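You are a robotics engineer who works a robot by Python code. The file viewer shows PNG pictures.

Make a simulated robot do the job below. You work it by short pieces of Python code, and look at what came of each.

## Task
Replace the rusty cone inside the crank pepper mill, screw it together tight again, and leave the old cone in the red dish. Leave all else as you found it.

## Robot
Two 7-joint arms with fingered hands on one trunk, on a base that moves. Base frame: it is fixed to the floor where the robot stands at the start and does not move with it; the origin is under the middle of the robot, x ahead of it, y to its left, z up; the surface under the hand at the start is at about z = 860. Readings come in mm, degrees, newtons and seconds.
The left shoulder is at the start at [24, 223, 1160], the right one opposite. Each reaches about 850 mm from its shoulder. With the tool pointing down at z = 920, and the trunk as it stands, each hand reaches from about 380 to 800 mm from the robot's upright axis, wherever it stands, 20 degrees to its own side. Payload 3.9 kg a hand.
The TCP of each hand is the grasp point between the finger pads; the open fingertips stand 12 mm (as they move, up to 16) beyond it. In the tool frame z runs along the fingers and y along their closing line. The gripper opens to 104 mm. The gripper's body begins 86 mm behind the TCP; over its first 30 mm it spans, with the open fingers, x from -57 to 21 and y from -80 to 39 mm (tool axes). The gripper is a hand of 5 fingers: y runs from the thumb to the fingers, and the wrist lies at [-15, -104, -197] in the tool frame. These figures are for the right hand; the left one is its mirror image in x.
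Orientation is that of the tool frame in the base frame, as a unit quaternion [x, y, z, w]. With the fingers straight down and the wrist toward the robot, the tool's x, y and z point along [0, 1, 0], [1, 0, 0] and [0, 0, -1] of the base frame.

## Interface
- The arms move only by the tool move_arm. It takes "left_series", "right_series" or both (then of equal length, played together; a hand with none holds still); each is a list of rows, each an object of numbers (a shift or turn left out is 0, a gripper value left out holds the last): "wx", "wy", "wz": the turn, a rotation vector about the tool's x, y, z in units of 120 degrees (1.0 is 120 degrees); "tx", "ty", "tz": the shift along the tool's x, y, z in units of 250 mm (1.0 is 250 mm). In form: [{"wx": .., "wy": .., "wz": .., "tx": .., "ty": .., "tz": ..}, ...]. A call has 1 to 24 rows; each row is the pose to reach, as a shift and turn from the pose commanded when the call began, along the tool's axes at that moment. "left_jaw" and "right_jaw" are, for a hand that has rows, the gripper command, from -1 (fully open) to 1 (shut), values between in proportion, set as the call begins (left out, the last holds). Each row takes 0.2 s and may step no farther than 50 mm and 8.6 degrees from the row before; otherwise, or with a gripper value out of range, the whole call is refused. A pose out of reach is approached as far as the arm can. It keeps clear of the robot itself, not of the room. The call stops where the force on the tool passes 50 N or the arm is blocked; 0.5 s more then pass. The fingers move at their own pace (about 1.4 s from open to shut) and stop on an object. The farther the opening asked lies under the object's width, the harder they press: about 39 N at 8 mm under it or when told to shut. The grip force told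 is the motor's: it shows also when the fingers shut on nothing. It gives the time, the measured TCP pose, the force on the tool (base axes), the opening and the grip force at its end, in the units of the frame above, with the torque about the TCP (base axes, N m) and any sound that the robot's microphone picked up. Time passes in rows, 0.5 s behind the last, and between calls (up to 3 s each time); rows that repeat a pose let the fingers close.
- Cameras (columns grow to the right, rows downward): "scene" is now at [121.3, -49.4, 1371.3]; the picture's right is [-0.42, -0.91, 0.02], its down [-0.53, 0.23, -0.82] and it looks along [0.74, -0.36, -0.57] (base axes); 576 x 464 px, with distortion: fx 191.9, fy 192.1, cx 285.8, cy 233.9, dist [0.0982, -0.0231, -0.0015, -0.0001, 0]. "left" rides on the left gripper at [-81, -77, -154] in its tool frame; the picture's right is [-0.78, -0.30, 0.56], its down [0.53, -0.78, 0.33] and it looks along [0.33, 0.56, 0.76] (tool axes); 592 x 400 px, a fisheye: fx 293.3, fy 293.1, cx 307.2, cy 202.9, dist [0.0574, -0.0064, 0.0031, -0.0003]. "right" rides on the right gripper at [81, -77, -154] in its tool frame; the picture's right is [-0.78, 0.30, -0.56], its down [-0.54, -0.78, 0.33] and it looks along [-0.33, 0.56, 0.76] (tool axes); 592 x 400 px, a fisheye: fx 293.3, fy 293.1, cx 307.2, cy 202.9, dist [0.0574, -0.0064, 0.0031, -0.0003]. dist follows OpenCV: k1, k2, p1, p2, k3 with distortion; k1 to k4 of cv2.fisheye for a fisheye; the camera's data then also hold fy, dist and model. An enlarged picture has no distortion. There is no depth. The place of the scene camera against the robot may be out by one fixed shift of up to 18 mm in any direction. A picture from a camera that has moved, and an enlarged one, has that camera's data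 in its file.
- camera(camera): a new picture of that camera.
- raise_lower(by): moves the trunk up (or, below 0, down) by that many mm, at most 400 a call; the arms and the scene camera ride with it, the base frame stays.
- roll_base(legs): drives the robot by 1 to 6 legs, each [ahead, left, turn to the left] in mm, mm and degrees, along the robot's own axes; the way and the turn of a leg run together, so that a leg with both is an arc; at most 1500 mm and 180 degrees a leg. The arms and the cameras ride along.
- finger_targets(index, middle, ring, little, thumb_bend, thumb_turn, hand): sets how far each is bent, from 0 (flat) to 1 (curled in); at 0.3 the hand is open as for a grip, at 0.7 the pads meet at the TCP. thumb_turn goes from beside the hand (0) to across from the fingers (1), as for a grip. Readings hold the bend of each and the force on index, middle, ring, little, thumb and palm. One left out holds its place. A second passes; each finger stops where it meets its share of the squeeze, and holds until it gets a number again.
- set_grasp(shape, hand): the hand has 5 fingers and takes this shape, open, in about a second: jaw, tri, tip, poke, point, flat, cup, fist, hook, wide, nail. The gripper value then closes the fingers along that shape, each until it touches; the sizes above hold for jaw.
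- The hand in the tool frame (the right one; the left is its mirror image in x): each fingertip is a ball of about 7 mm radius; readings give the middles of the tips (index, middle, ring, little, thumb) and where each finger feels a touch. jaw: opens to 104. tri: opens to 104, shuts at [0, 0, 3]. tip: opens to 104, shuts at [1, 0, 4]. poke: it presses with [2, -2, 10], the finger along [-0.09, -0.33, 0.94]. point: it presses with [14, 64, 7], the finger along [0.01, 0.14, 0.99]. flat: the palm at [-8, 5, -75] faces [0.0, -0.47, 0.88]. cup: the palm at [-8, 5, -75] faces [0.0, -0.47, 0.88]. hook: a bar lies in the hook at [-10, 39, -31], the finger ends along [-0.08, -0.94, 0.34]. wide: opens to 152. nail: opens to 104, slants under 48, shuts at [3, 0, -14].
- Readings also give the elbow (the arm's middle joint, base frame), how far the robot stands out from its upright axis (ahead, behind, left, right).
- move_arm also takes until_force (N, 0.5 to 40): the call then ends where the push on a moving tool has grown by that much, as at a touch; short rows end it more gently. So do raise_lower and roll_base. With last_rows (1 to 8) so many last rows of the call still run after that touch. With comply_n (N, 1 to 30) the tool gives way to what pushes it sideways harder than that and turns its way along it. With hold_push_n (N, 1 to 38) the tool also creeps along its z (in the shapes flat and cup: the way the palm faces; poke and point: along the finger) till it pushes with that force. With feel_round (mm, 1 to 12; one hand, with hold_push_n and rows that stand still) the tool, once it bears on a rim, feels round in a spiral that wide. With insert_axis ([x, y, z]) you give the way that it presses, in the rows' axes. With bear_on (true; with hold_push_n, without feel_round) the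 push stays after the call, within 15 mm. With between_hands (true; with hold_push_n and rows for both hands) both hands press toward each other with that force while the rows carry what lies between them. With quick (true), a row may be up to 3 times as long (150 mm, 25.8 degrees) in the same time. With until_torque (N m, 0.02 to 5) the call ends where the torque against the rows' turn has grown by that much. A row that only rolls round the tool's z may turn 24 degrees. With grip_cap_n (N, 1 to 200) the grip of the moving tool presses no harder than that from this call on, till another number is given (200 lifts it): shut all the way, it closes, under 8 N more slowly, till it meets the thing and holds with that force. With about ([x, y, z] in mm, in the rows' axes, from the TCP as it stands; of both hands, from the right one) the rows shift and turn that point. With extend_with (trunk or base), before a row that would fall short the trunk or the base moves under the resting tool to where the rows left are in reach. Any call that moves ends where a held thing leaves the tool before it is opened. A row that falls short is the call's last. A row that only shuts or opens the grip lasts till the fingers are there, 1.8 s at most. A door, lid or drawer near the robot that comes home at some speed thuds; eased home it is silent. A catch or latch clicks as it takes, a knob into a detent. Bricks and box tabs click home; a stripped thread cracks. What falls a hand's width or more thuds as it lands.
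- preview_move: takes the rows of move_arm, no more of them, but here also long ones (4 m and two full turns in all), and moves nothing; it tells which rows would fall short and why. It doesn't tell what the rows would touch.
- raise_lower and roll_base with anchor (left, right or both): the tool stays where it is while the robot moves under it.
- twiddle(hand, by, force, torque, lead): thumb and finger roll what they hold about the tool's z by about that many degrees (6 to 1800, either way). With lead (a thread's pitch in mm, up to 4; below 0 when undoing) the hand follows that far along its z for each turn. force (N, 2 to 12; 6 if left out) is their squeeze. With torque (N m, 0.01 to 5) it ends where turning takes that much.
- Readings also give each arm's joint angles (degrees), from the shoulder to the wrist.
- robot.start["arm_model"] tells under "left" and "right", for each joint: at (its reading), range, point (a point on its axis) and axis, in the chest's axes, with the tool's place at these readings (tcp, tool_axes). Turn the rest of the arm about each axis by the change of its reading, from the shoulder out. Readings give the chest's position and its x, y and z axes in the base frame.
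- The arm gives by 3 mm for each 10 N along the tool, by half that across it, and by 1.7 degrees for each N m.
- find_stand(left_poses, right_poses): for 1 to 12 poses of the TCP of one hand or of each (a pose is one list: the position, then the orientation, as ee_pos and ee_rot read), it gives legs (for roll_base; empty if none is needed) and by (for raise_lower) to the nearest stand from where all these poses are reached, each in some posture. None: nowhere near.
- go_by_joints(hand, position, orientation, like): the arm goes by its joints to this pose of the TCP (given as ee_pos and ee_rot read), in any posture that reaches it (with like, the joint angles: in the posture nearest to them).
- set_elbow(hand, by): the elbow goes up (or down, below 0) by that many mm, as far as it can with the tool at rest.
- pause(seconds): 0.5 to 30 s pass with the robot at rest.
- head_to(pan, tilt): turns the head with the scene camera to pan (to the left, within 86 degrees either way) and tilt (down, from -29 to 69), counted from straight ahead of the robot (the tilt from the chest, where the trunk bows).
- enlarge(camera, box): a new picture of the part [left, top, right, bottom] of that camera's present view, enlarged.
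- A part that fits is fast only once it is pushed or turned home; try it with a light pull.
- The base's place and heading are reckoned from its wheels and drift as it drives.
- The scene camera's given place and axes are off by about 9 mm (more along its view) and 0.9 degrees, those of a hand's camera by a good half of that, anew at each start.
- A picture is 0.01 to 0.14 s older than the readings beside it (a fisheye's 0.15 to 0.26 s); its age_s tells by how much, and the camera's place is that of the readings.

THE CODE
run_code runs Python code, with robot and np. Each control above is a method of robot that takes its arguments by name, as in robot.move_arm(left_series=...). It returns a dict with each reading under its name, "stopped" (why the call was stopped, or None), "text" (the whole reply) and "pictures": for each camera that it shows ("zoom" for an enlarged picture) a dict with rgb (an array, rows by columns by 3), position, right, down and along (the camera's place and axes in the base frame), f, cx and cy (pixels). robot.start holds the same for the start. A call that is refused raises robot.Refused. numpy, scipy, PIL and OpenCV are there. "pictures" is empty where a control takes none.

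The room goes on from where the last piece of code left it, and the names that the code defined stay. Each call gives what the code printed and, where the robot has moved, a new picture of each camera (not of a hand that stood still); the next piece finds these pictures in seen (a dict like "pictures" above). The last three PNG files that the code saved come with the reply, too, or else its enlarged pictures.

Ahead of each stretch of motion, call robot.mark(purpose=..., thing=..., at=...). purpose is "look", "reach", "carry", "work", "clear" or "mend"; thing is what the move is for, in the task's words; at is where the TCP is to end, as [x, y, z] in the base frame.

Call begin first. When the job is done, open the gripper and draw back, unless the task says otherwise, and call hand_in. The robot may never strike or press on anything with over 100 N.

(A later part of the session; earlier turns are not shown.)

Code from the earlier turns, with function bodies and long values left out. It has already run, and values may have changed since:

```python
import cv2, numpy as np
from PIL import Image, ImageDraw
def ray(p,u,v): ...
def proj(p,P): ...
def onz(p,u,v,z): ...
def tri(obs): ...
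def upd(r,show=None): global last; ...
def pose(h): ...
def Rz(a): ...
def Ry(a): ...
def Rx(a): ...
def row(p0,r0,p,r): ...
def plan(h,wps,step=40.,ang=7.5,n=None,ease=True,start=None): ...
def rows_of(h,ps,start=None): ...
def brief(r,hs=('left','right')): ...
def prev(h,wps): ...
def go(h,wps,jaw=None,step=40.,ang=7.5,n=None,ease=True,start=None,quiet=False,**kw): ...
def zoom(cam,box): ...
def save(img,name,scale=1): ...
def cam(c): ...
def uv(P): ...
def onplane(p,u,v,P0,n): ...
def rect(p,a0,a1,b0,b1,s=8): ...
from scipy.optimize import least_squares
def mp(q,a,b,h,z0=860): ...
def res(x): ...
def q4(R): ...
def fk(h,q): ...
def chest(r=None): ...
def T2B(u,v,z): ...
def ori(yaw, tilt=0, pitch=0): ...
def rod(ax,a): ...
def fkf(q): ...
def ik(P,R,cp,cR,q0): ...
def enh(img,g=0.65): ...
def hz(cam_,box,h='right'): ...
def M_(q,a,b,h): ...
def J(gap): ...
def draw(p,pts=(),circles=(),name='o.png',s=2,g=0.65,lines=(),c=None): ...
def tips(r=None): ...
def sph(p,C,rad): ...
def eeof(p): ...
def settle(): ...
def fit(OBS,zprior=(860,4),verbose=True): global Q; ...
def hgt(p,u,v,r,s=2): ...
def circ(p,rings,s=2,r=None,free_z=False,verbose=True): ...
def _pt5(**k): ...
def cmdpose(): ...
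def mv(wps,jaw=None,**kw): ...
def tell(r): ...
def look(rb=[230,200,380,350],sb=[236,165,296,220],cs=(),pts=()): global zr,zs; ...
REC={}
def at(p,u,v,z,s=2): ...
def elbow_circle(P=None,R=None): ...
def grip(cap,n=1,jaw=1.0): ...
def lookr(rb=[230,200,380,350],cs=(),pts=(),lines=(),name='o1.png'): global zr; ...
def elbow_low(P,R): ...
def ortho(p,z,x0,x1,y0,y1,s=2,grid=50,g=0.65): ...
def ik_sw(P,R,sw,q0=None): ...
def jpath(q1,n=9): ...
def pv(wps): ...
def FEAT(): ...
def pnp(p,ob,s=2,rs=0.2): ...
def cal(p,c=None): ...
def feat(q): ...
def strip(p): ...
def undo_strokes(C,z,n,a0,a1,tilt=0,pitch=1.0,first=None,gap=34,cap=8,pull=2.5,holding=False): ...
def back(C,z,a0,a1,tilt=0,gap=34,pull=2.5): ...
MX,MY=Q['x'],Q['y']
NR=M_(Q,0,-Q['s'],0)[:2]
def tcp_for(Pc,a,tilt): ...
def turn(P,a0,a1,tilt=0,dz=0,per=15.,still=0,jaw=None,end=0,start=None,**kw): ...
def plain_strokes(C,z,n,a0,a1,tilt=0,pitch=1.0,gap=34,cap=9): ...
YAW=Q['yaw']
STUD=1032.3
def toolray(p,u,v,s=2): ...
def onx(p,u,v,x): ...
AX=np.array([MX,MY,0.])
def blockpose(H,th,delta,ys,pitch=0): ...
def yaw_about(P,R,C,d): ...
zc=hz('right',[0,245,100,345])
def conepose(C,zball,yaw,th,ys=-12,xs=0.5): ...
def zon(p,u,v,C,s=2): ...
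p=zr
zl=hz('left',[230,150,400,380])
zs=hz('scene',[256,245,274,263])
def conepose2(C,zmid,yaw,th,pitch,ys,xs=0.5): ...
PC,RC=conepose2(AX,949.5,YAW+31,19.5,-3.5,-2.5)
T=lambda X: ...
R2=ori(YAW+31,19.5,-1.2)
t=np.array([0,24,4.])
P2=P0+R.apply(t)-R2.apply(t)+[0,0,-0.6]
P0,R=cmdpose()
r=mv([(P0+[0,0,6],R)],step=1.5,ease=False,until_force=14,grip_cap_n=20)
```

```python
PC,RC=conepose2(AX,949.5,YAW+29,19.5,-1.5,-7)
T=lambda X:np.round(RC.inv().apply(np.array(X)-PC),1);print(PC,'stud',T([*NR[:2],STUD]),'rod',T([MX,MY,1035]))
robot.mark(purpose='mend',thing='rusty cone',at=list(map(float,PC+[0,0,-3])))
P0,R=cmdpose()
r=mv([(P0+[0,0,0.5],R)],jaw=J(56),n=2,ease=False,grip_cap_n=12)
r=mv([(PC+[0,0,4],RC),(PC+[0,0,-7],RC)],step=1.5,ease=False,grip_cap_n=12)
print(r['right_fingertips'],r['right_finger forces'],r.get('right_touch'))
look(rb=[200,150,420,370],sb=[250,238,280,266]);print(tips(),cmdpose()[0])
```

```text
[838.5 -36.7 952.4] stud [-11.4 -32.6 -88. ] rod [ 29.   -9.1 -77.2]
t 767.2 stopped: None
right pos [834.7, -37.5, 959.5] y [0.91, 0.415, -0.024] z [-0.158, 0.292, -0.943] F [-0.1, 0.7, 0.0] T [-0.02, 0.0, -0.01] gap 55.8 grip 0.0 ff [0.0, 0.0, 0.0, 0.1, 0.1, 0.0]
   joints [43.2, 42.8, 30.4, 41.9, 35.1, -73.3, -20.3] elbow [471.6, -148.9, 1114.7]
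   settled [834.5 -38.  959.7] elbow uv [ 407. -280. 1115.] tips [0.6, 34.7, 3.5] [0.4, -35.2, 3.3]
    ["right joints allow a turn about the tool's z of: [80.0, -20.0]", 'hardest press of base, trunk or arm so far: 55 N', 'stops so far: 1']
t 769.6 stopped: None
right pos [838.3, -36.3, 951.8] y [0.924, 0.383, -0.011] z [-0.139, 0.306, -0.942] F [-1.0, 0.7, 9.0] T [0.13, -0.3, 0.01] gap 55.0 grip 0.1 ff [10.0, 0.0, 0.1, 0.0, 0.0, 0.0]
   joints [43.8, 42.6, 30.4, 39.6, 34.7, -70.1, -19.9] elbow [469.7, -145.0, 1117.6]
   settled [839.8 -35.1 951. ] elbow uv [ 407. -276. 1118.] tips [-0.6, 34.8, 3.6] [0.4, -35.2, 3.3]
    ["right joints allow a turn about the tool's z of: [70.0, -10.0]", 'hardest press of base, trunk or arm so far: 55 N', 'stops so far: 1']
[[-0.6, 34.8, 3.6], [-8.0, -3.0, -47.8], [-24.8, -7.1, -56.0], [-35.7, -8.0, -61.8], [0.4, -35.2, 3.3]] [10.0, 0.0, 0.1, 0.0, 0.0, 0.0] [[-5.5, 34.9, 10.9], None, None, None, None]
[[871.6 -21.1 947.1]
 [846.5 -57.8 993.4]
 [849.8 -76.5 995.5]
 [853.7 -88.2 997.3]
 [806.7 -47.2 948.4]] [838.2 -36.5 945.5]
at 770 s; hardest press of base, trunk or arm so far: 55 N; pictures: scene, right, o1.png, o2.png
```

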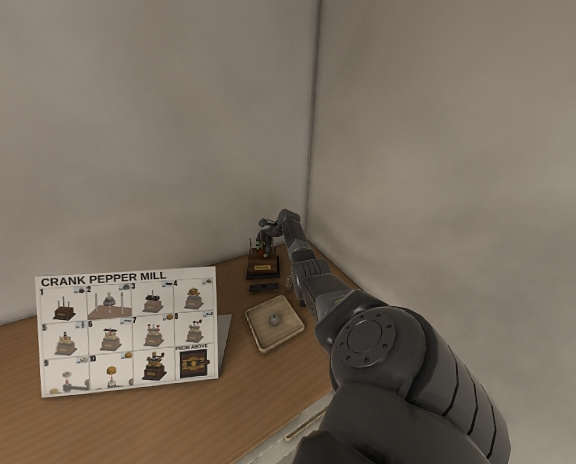

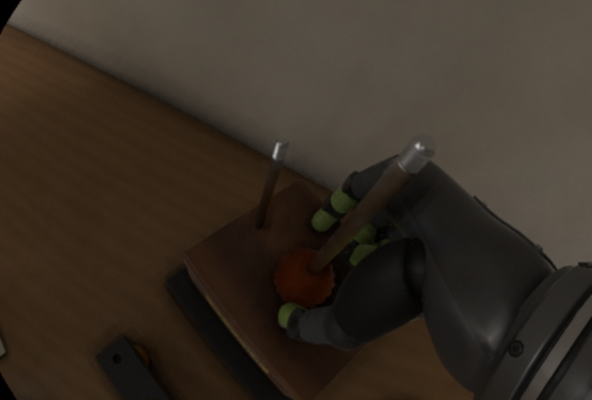

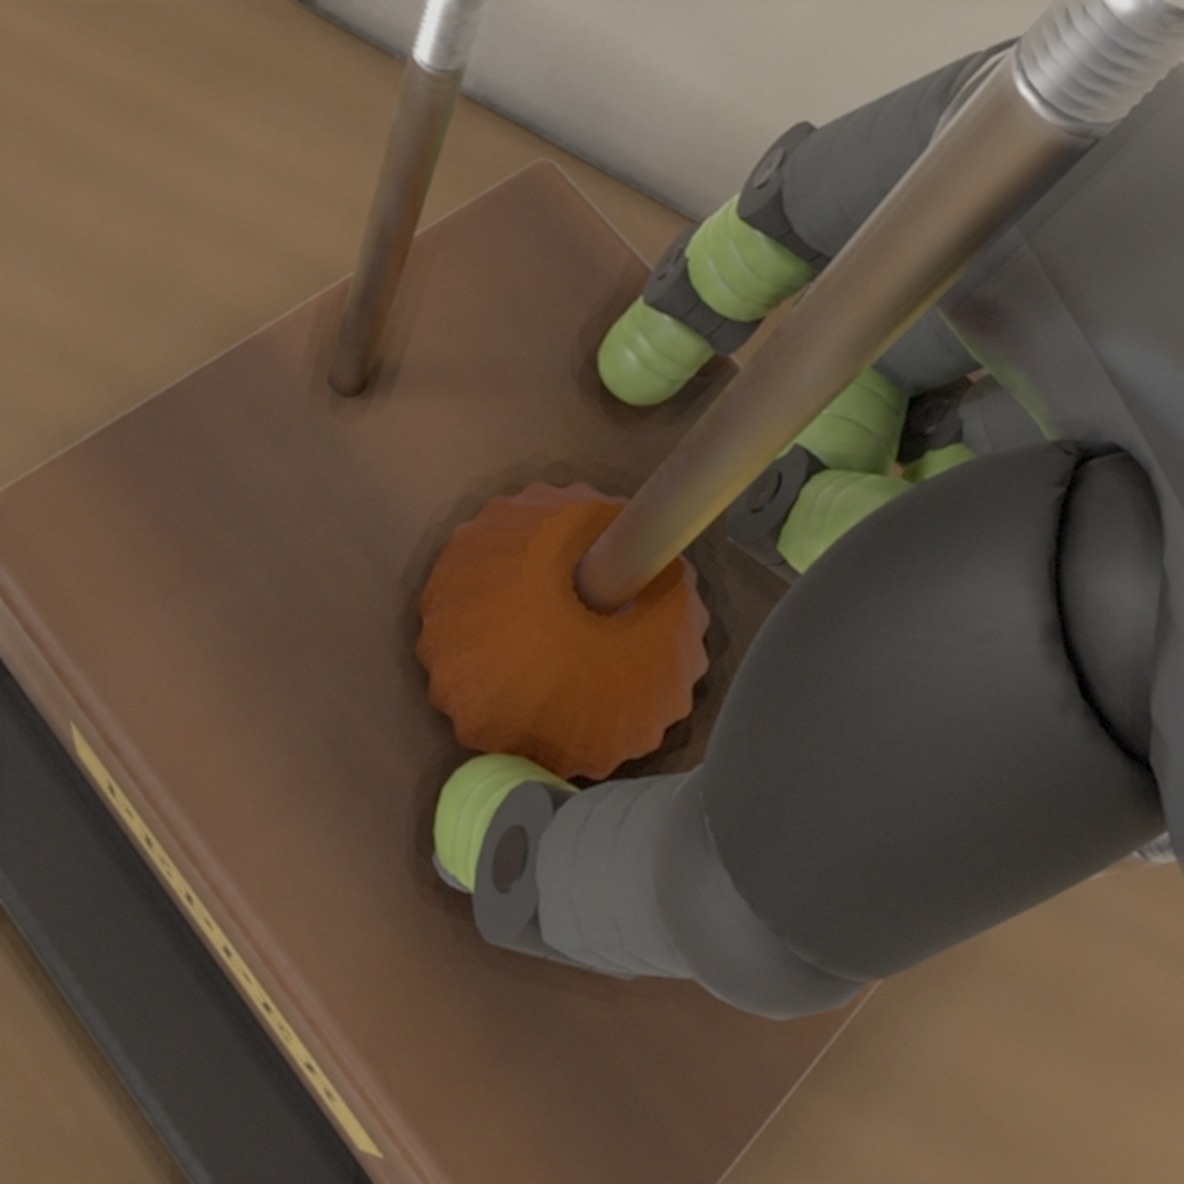

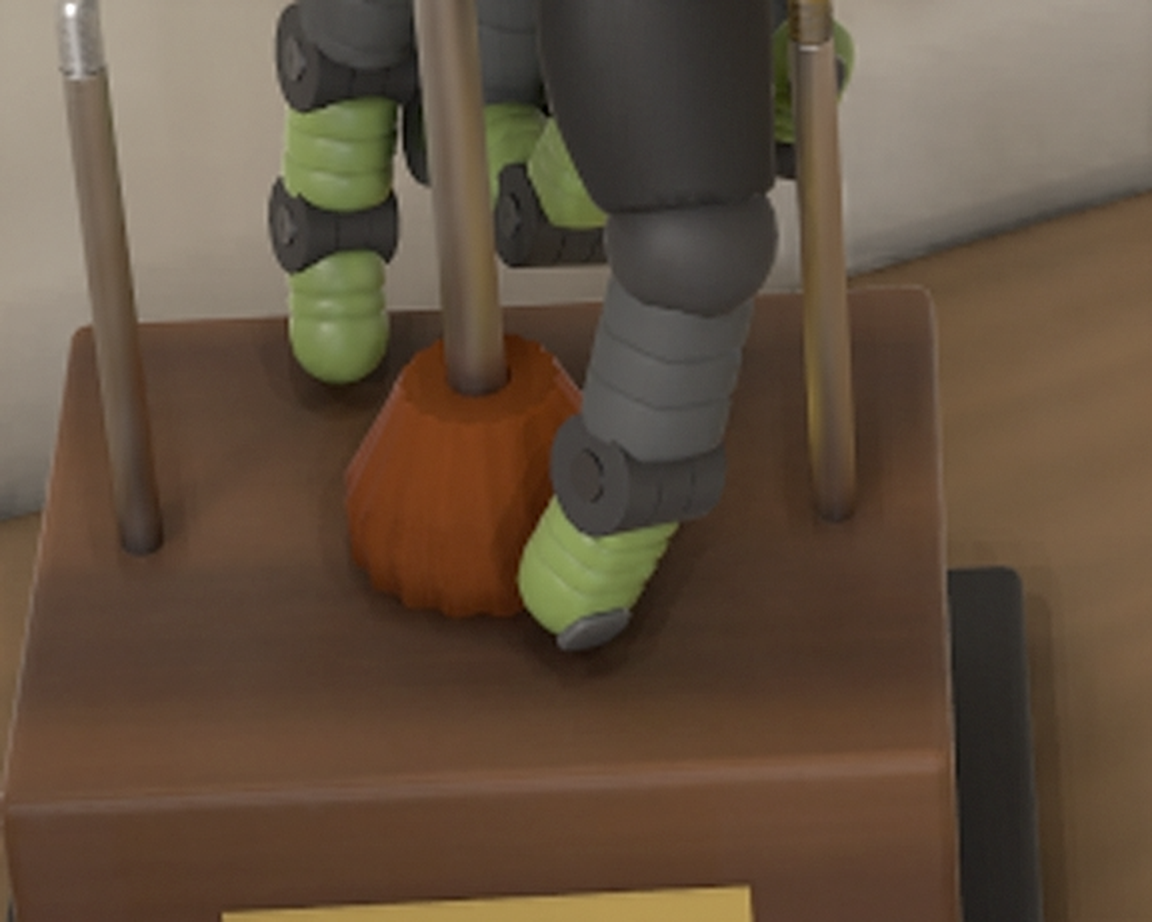

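```python
zs=hz('scene',[254,247,270,263])
q=cal(zs)
im=zs['rgb'].astype(float);g=im[...,0]
def stretch(g,lo,hi): return np.clip((g-lo)/(hi-lo),0,1)*255
s=2
I=Image.fromarray(enh(zs['rgb'],0.6)).resize((im.shape[1]*s,im.shape[0]*s),Image.LANCZOS);I.save('o1.png')
g2=zc['rgb'].astype(float).mean(2);g2=cv2.GaussianBlur(g2,(0,0),1.2);hp=g2-cv2.GaussianBlur(g2,(0,0),14)
I2=Image.fromarray(stretch(hp,-6,6).astype(np.uint8)).crop((100,140,470,410)).resize((370*3,270*3),Image.LANCZOS);I2.save('o2.png')
zs2=hz('scene',[266,310,284,328]);Image.fromarray(enh(zs2['rgb'],0.7)).resize((zs2['rgb'].shape[1]*2,zs2['rgb'].shape[0]*2),Image.LANCZOS).save('o3.png')
```

```text
at 770 s; hardest press of base, trunk or arm so far: 55 N; pictures: o1.png, o2.png, o3.png
```

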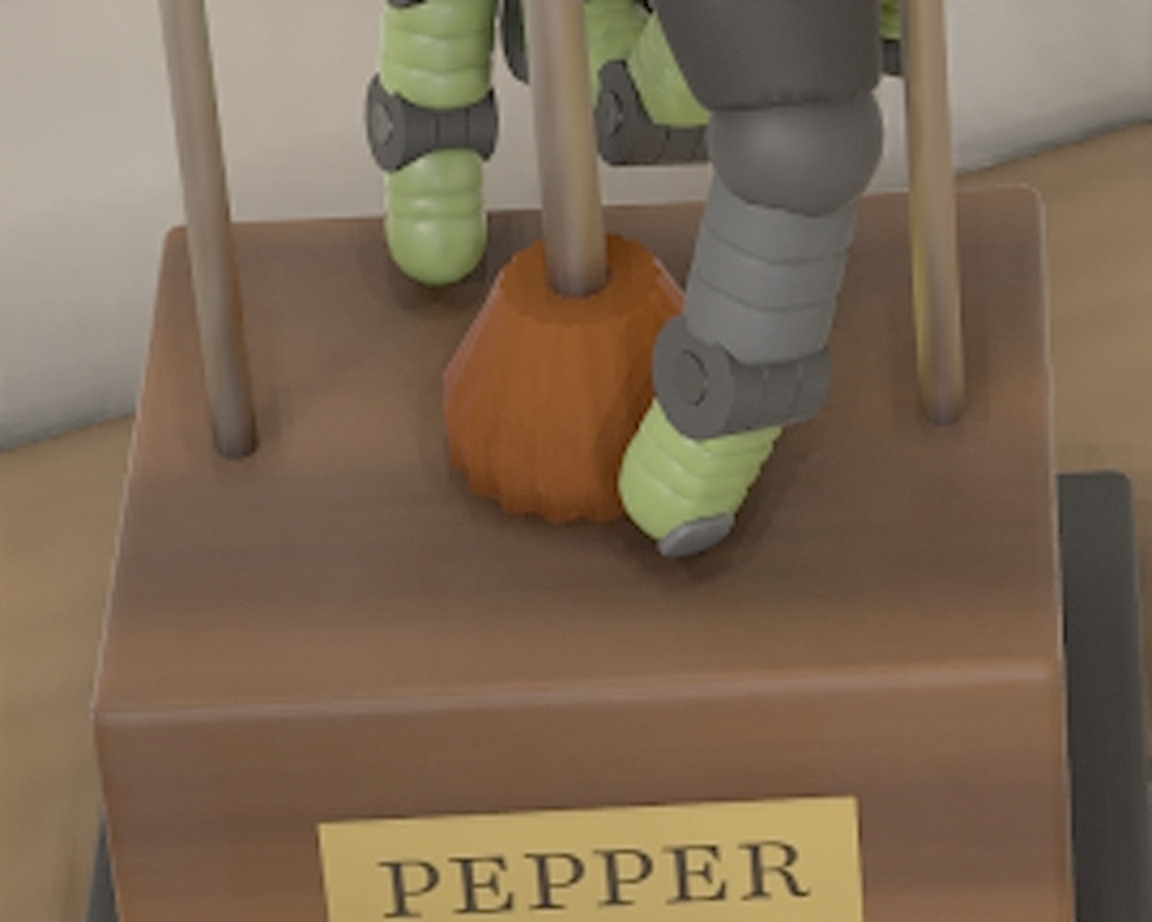

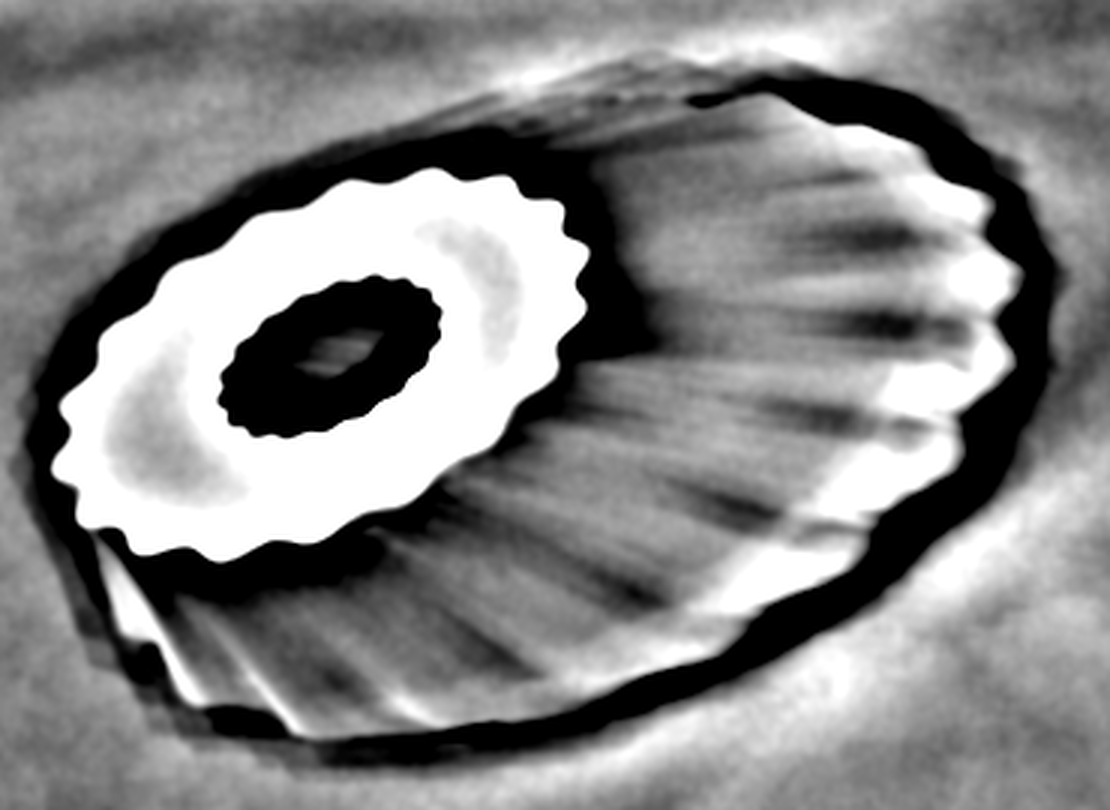

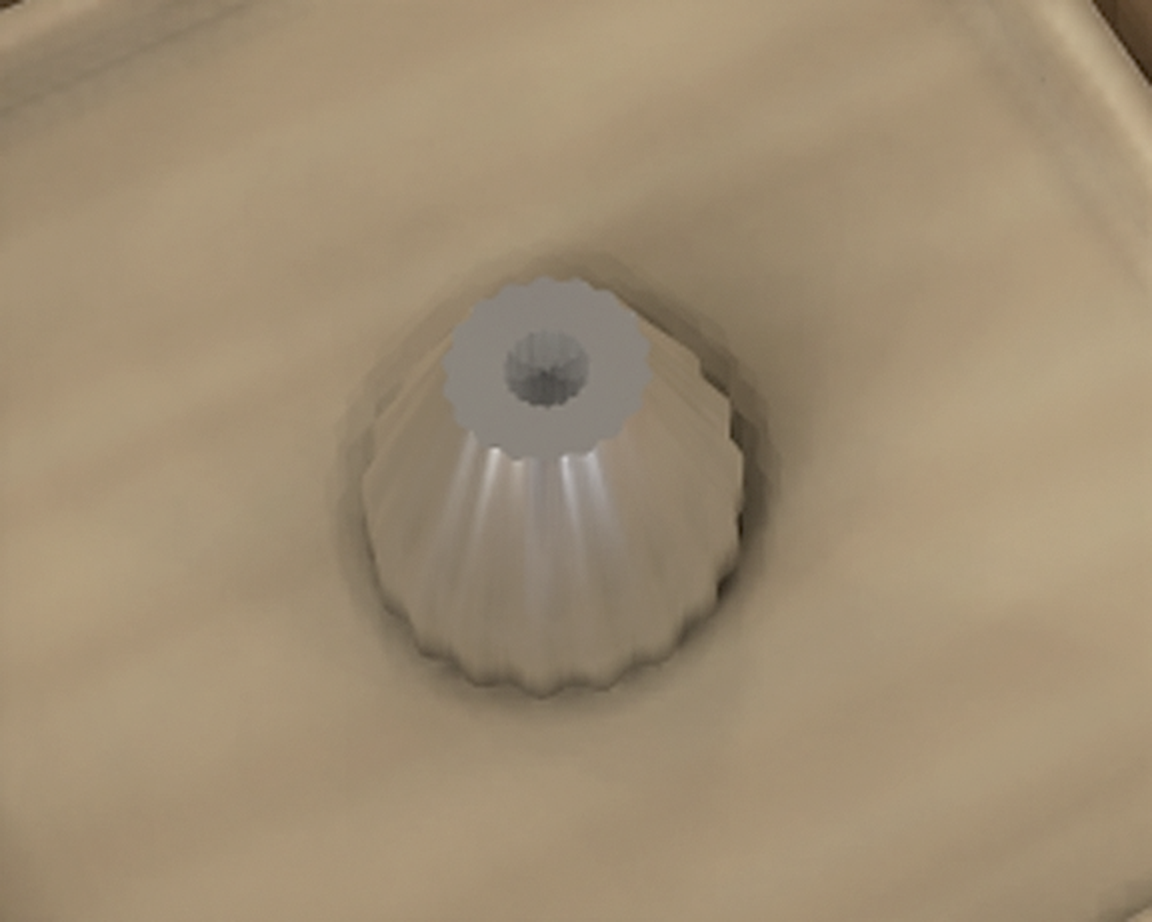

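```python
q=cal(zs2)
base=[(543,698),(605,688),(662,662),(481,686),(422,655)]
sh=[(729,398),(744,462),(376,407),(697,355)]
top=[(443,370),(651,366),(547,276),(547,461),(473,432),(622,430),(478,300),(620,303)]
def res(x):
    cx,cy,r,hb,H,rt=x;o=[]
    for L,z,rr in ((base,866,r),(sh,866+hb,r),(top,866+H,rt)):
        for u,v in L:
            P=at(zs2,u,v,z);o.append(np.hypot(P[0]-cx,P[1]-cy)-rr)
    return o
f=least_squares(res,[542,-50,20,6,26,10.5]);print(np.round(f.x,1),np.round(f.fun,1))
cx,cy,r,hb,H,rt=f.x
draw(zs2,[],[([cx,cy,866],r),([cx,cy,866+hb],r),([cx,cy,866+H],rt)],'o1.png',g=0.7)
draw(zs,[],[([MX,MY,942],r),([MX,MY,942+hb],r),([MX,MY,942+H],rt)],'o2.png',g=0.6)
print('taper',np.degrees(np.arctan((r-rt)/(H-hb))))
```

```text
[543.3 -51.5  20.1   8.7  25.6  10.7] [ 0.1 -0.   0.  -0.1  0.  -0.  -0.   0.2 -0.2 -0.1  0.1  0.1  0.1 -0.4  0.2  0.2 -0.2]
taper 29.11348327059404
at 770 s; hardest press of base, trunk or arm so far: 55 N; pictures: o1.png, o2.png
```

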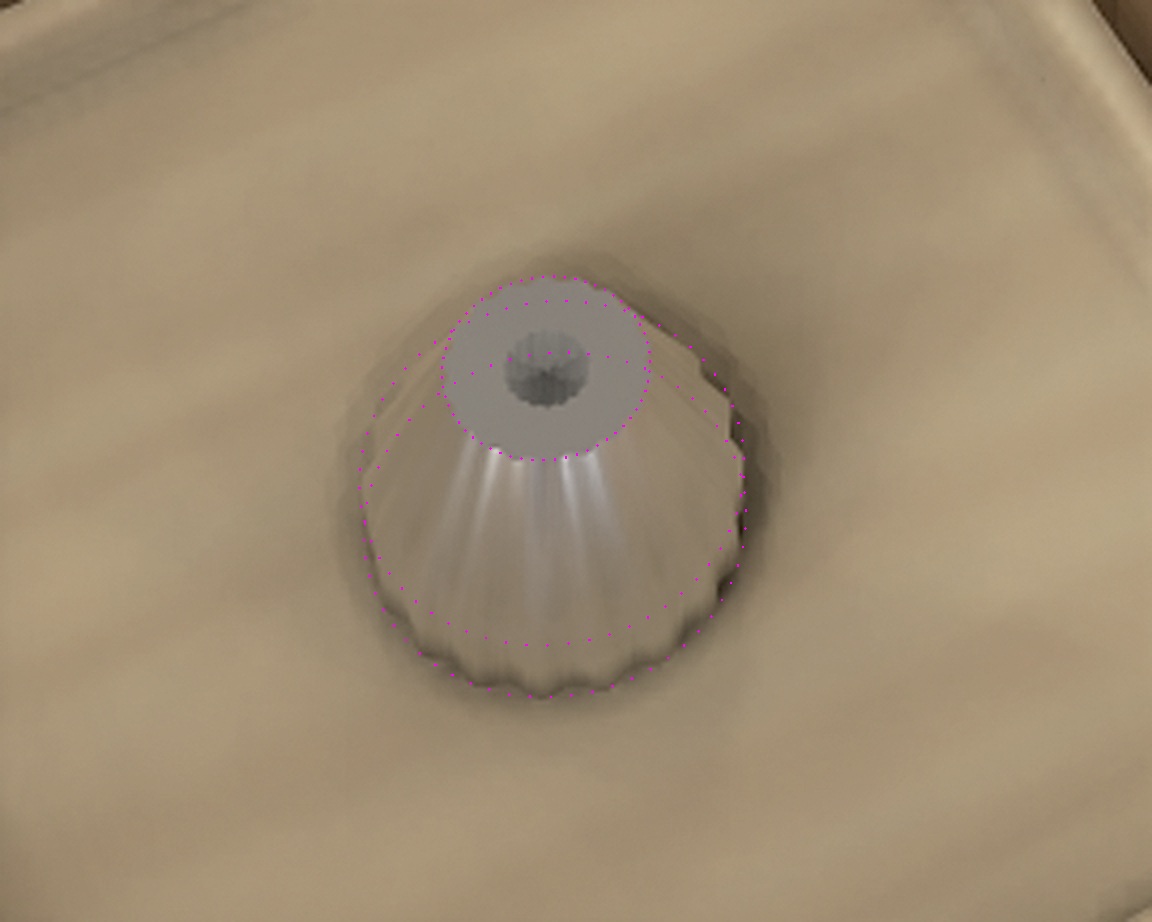

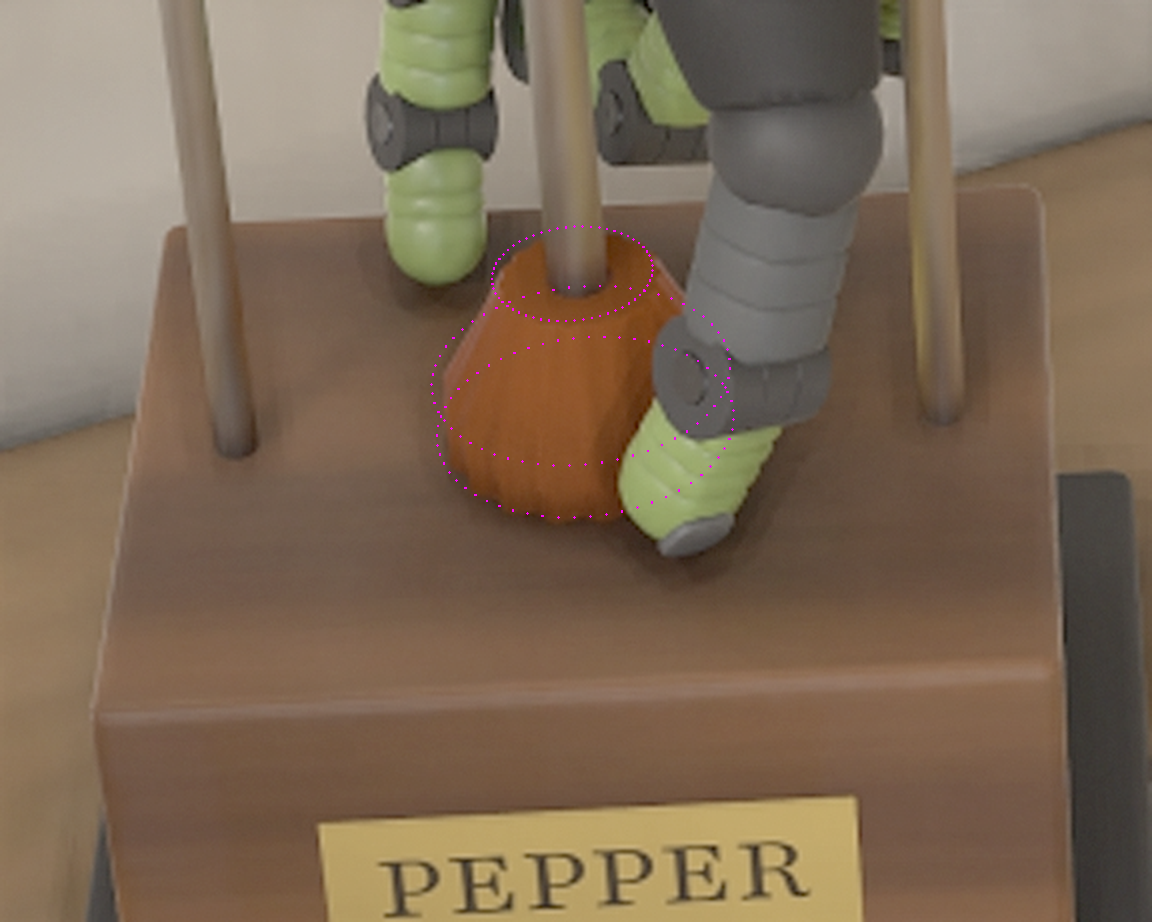

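```python
P0,R=cmdpose()
R2=ori(YAW+29,19.5,0.4);t=np.array([0,0,8.]);P2=P0+R.apply(t)-R2.apply(t)+[0,0,-1.8]
r=mv([(P2,R2)],n=2,ease=False,grip_cap_n=11)
print(r['right_fingertips'],r['right_finger forces'],r.get('right_touch'))
if r['right_finger forces'][5]<1:
    r=grip(11,n=3)
look(rb=[200,150,420,370],sb=[250,238,280,266]);print(tips(),cmdpose()[0])
```

```text
t 770.5 stopped: None
right pos [838.7, -37.8, 953.5] y [0.925, 0.38, 0.011] z [-0.118, 0.313, -0.942] F [-0.8, -1.8, 11.4] T [-0.15, 0.31, 0.08] gap 56.2 grip 10.9 ff [1.6, 0.0, 0.0, 0.1, 10.4, 0.0]
   joints [41.8, 42.1, 31.7, 42.1, 35.5, -69.8, -19.8] elbow [465.6, -147.6, 1111.1]
   settled [839.8 -37.6 952.2] elbow uv [ 402. -277. 1111.] tips [-0.5, 35.1, 3.4] [0.7, -35.2, 2.8]
    ["right joints allow a turn about the tool's z of: [80.0, -20.0]", 'hardest press of base, trunk or arm so far: 55 N', 'stops so far: 1']
[[-0.5, 35.1, 3.4], [-8.0, -3.0, -47.8], [-24.8, -7.1, -56.0], [-35.7, -8.0, -61.8], [0.7, -35.2, 2.8]] [1.6, 0.0, 0.0, 0.1, 10.4, 0.0] [[-4.9, 38.5, 11.9], None, None, None, [-4.1, -37.0, 11.1]]
t 771.9 stopped: None
right pos [835.8, -39.3, 951.6] y [0.926, 0.379, 0.001] z [-0.127, 0.313, -0.941] F [-5.8, -4.2, 11.3] T [-0.13, 0.34, 0.01] gap 35.4 grip 10.9 ff [6.4, 0.1, 0.0, 0.1, 18.7, 0.0]
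   joints [41.7, 42.2, 31.6, 42.0, 35.3, -70.2, -19.6] elbow [465.6, -147.6, 1111.1]
   settled [835.9 -38.4 951.4] tips [2.2, 19.8, 3.0] [2.8, -27.7, 3.2]
    ["right joints allow a turn about the tool's z of: [80.0, -20.0]", 'hardest press of base, trunk or arm so far: 55 N', 'stops so far: 1']
    touch [[1.0, 15.8, 3.0], None, None, None, [-0.8, -25.4, 7.7]] tips [[2.2, 19.8, 3.0], [-8.4, -1.9, -59.3], [-24.7, -5.4, -65.6], [-37.0, -6.1, -69.8], [2.8, -27.7, 3.2]]
[[ 853.1  -28.   949.4]
 [ 844.6  -64.9 1004.5]
 [ 848.   -82.4 1004.9]
 [ 852.3  -94.7 1004.7]
 [ 808.9  -45.5  949.2]] [838.1 -36.5 943.5]
at 772 s; hardest press of base, trunk or arm so far: 55 N; pictures: scene, right, o1.png, o2.png
```

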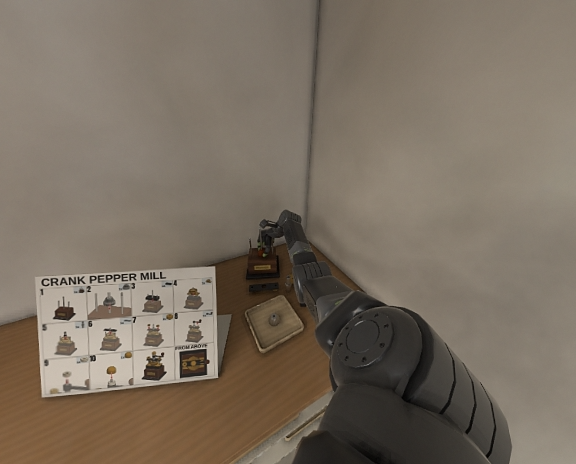

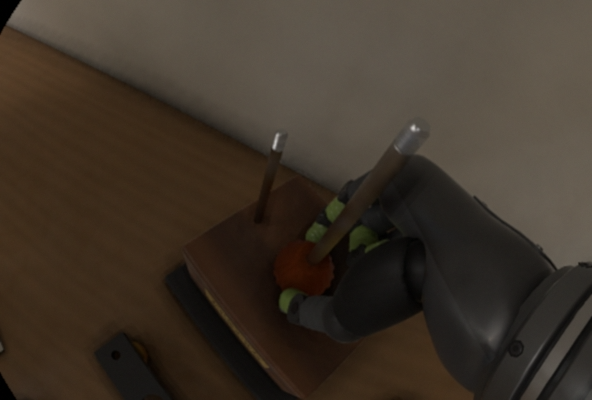

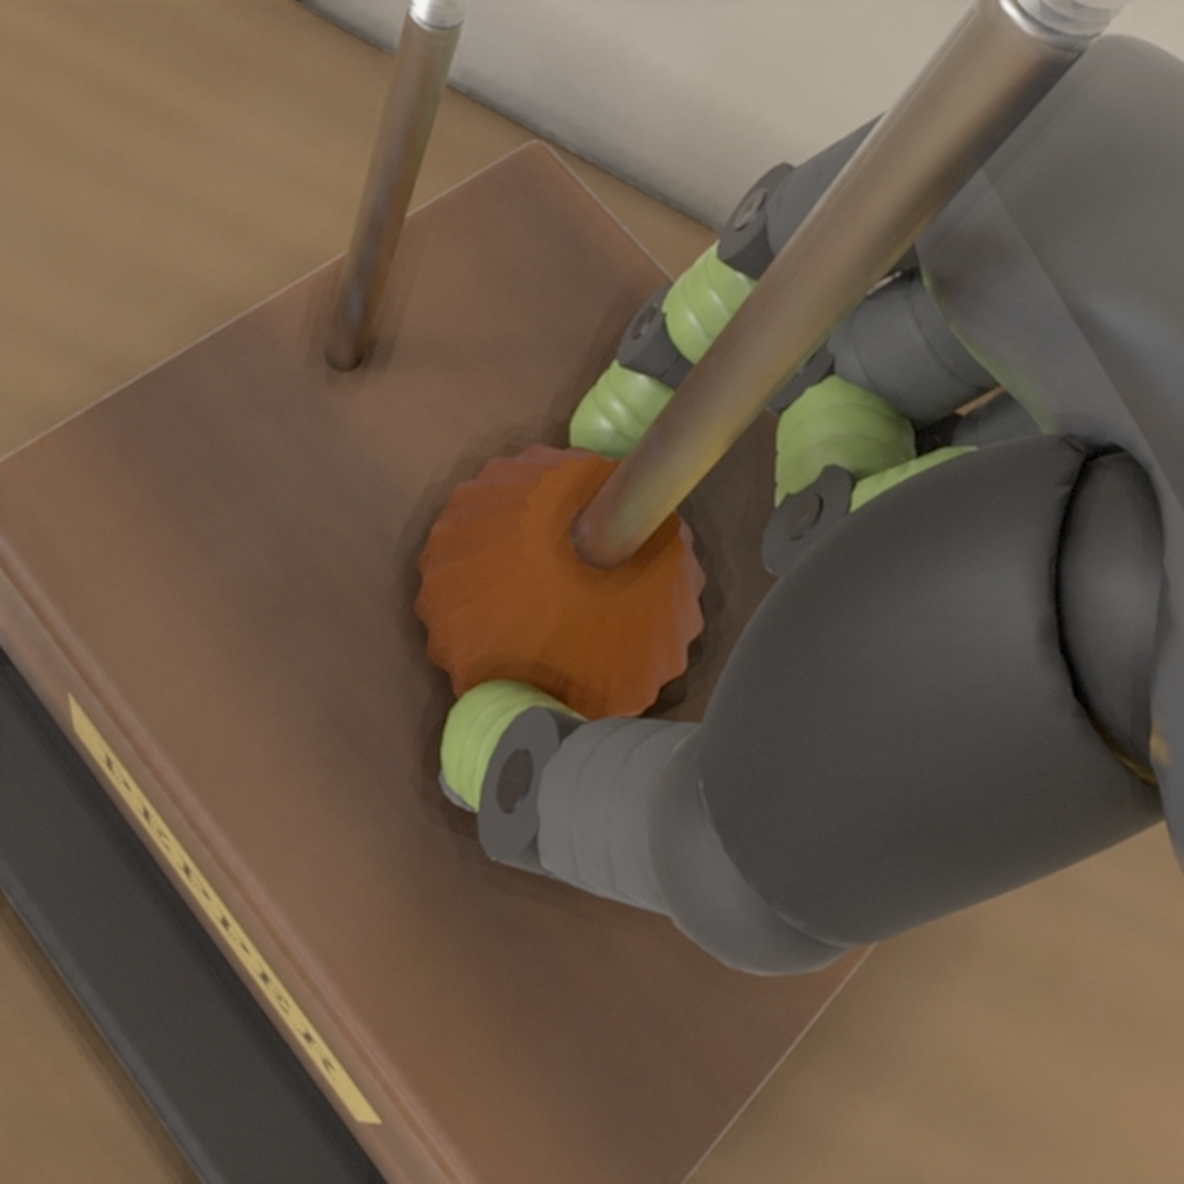

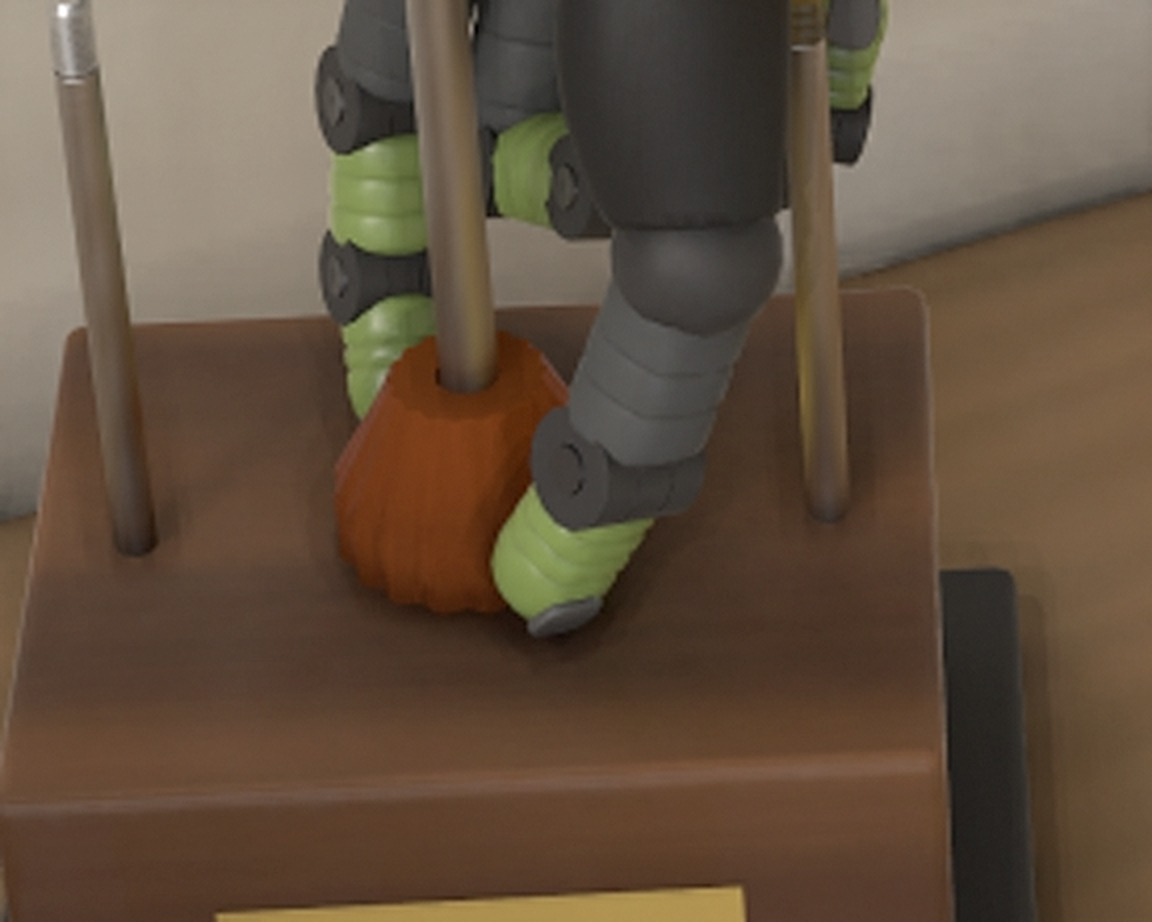

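```python
P0,R=cmdpose()
R2=ori(YAW+29,19.5,-0.7);t=np.array([0,-4,8.]);P2=P0+R.apply(t)-R2.apply(t)+[-3.2,-3.0,0]
r=mv([(P2,R2)],n=3,ease=False,grip_cap_n=11)
print(r['right_fingertips'],r['right_finger forces'],r.get('right_touch'))
look(rb=[200,150,420,370],sb=[250,238,280,266]);print(tips(),cmdpose()[0])
```

```text
t 772.8 stopped: None
right pos [834.4, -38.9, 952.6] y [0.925, 0.381, -0.007] z [-0.133, 0.305, -0.943] F [-2.0, -0.7, 11.7] T [-0.03, 0.13, -0.02] gap 35.3 grip 10.5 ff [10.3, 0.0, 0.0, 0.1, 14.7, 0.0]
   joints [41.4, 42.2, 31.5, 42.5, 35.2, -70.7, -19.1] elbow [467.7, -148.9, 1107.5]
   settled [835.7 -39.9 951.8] elbow uv [ 404. -279. 1108.] tips [0.3, 20.6, 3.9] [3.7, -26.0, 3.2]
    ["right joints allow a turn about the tool's z of: [80.0, -20.0]", 'hardest press of base, trunk or arm so far: 55 N', 'stops so far: 1']
[[0.3, 20.6, 3.9], [-8.4, -1.9, -59.3], [-25.0, -5.2, -65.5], [-37.5, -4.7, -70.9], [3.7, -26.0, 3.2]] [10.3, 0.0, 0.0, 0.1, 14.7, 0.0] [[0.4, 17.2, 5.5], None, None, None, [1.1, -24.9, 6.4]]
[[ 854.2  -30.7  948.1]
 [ 844.5  -66.3 1004.8]
 [ 848.2  -83.9 1005.1]
 [ 853.8  -96.3 1006. ]
 [ 809.9  -45.5  950. ]] [835.  -39.3 943.7]
at 773 s; hardest press of base, trunk or arm so far: 55 N; pictures: scene, o1.png, o2.png
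```

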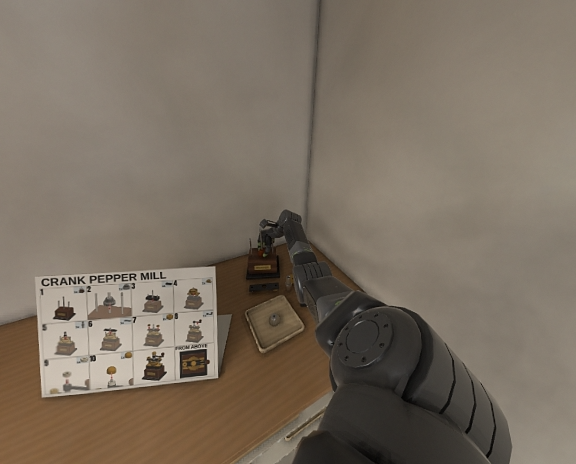

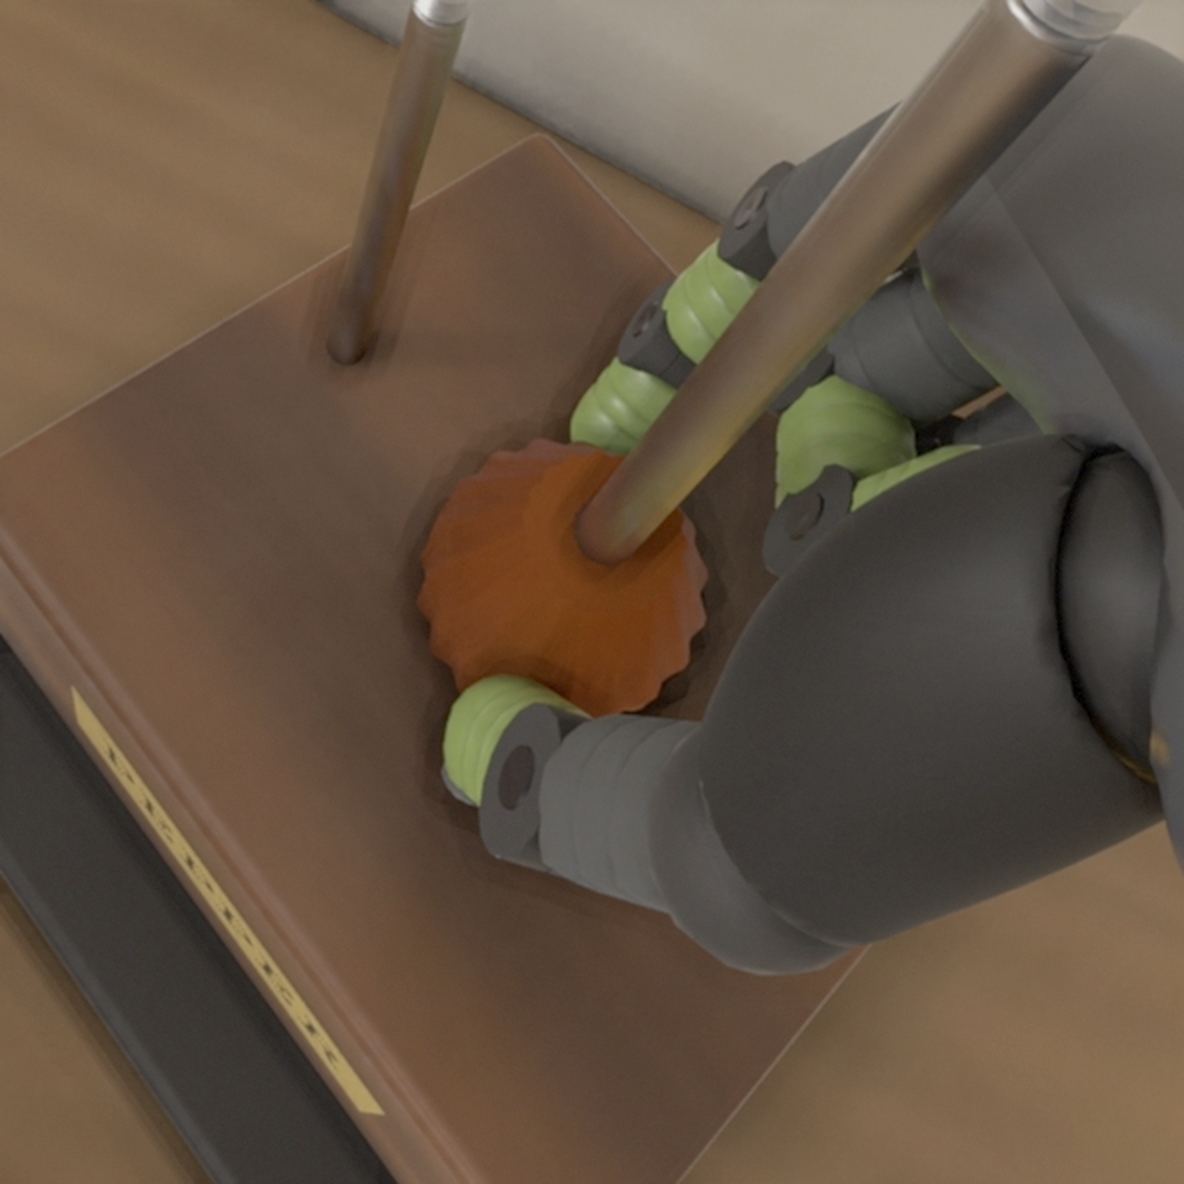

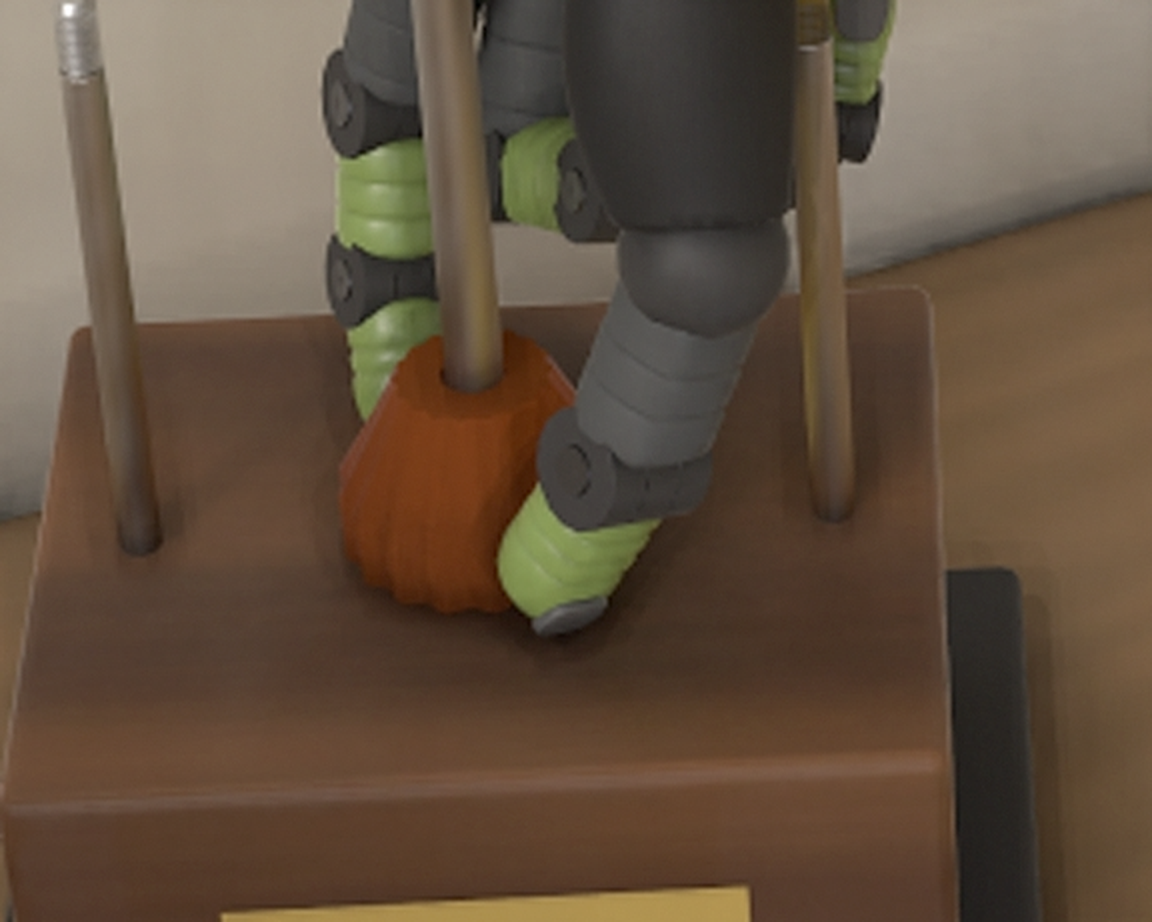

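```python
REC['cone_on']=dict(cmd=cmdpose(),z=zr,zs=zs)
P0,R=cmdpose()
robot.mark(purpose='carry',thing='rusty cone',at=[float(P0[0]),float(P0[1]),1110.])
r=mv([(P0+[-0.5,0.3,15],R)],step=1.5,ease=False,grip_cap_n=11)
print(r['right_fingertips'],r['right_finger forces'],r.get('right_touch'))
look(rb=[200,150,420,370],sb=[250,238,280,266]);print(tips(),cmdpose()[0])
```

```text
t 775.2 stopped: None
right pos [835.8, -38.8, 960.0] y [0.923, 0.384, -0.013] z [-0.14, 0.305, -0.942] F [-2.9, -1.7, 0.6] T [-0.05, 0.05, 0.04] gap 32.0 grip 10.9 ff [5.9, 0.0, 0.0, 0.0, 8.7, 0.0]
   joints [41.5, 42.2, 31.2, 44.1, 35.0, -72.4, -18.0] elbow [466.9, -148.7, 1108.1]
   settled [834.5 -38.3 959.6] elbow uv [ 403. -279. 1108.] tips [1.2, 19.5, 3.2] [0.2, -22.8, 2.5]
    ["right joints allow a turn about the tool's z of: [80.0, -20.0]", 'hardest press of base, trunk or arm so far: 55 N', 'stops so far: 1']
[[1.2, 19.5, 3.2], [-8.4, -1.9, -59.3], [-25.3, -4.3, -65.3], [-37.5, -4.7, -70.9], [0.2, -22.8, 2.5]] [5.9, 0.0, 0.0, 0.0, 8.7, 0.0] [[-0.3, 14.7, 5.9], None, None, None, [1.4, -18.2, 5.2]]
[[ 851.7  -28.8  956.8]
 [ 843.8  -64.5 1012.6]
 [ 848.4  -82.  1012.6]
 [ 853.2  -94.5 1013.8]
 [ 813.1  -46.1  957.5]] [834.5 -38.8 958.6]
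at 775 s; hardest press of base, trunk or arm so far: 55 N; pictures: scene, right, o1.png, o2.png
```

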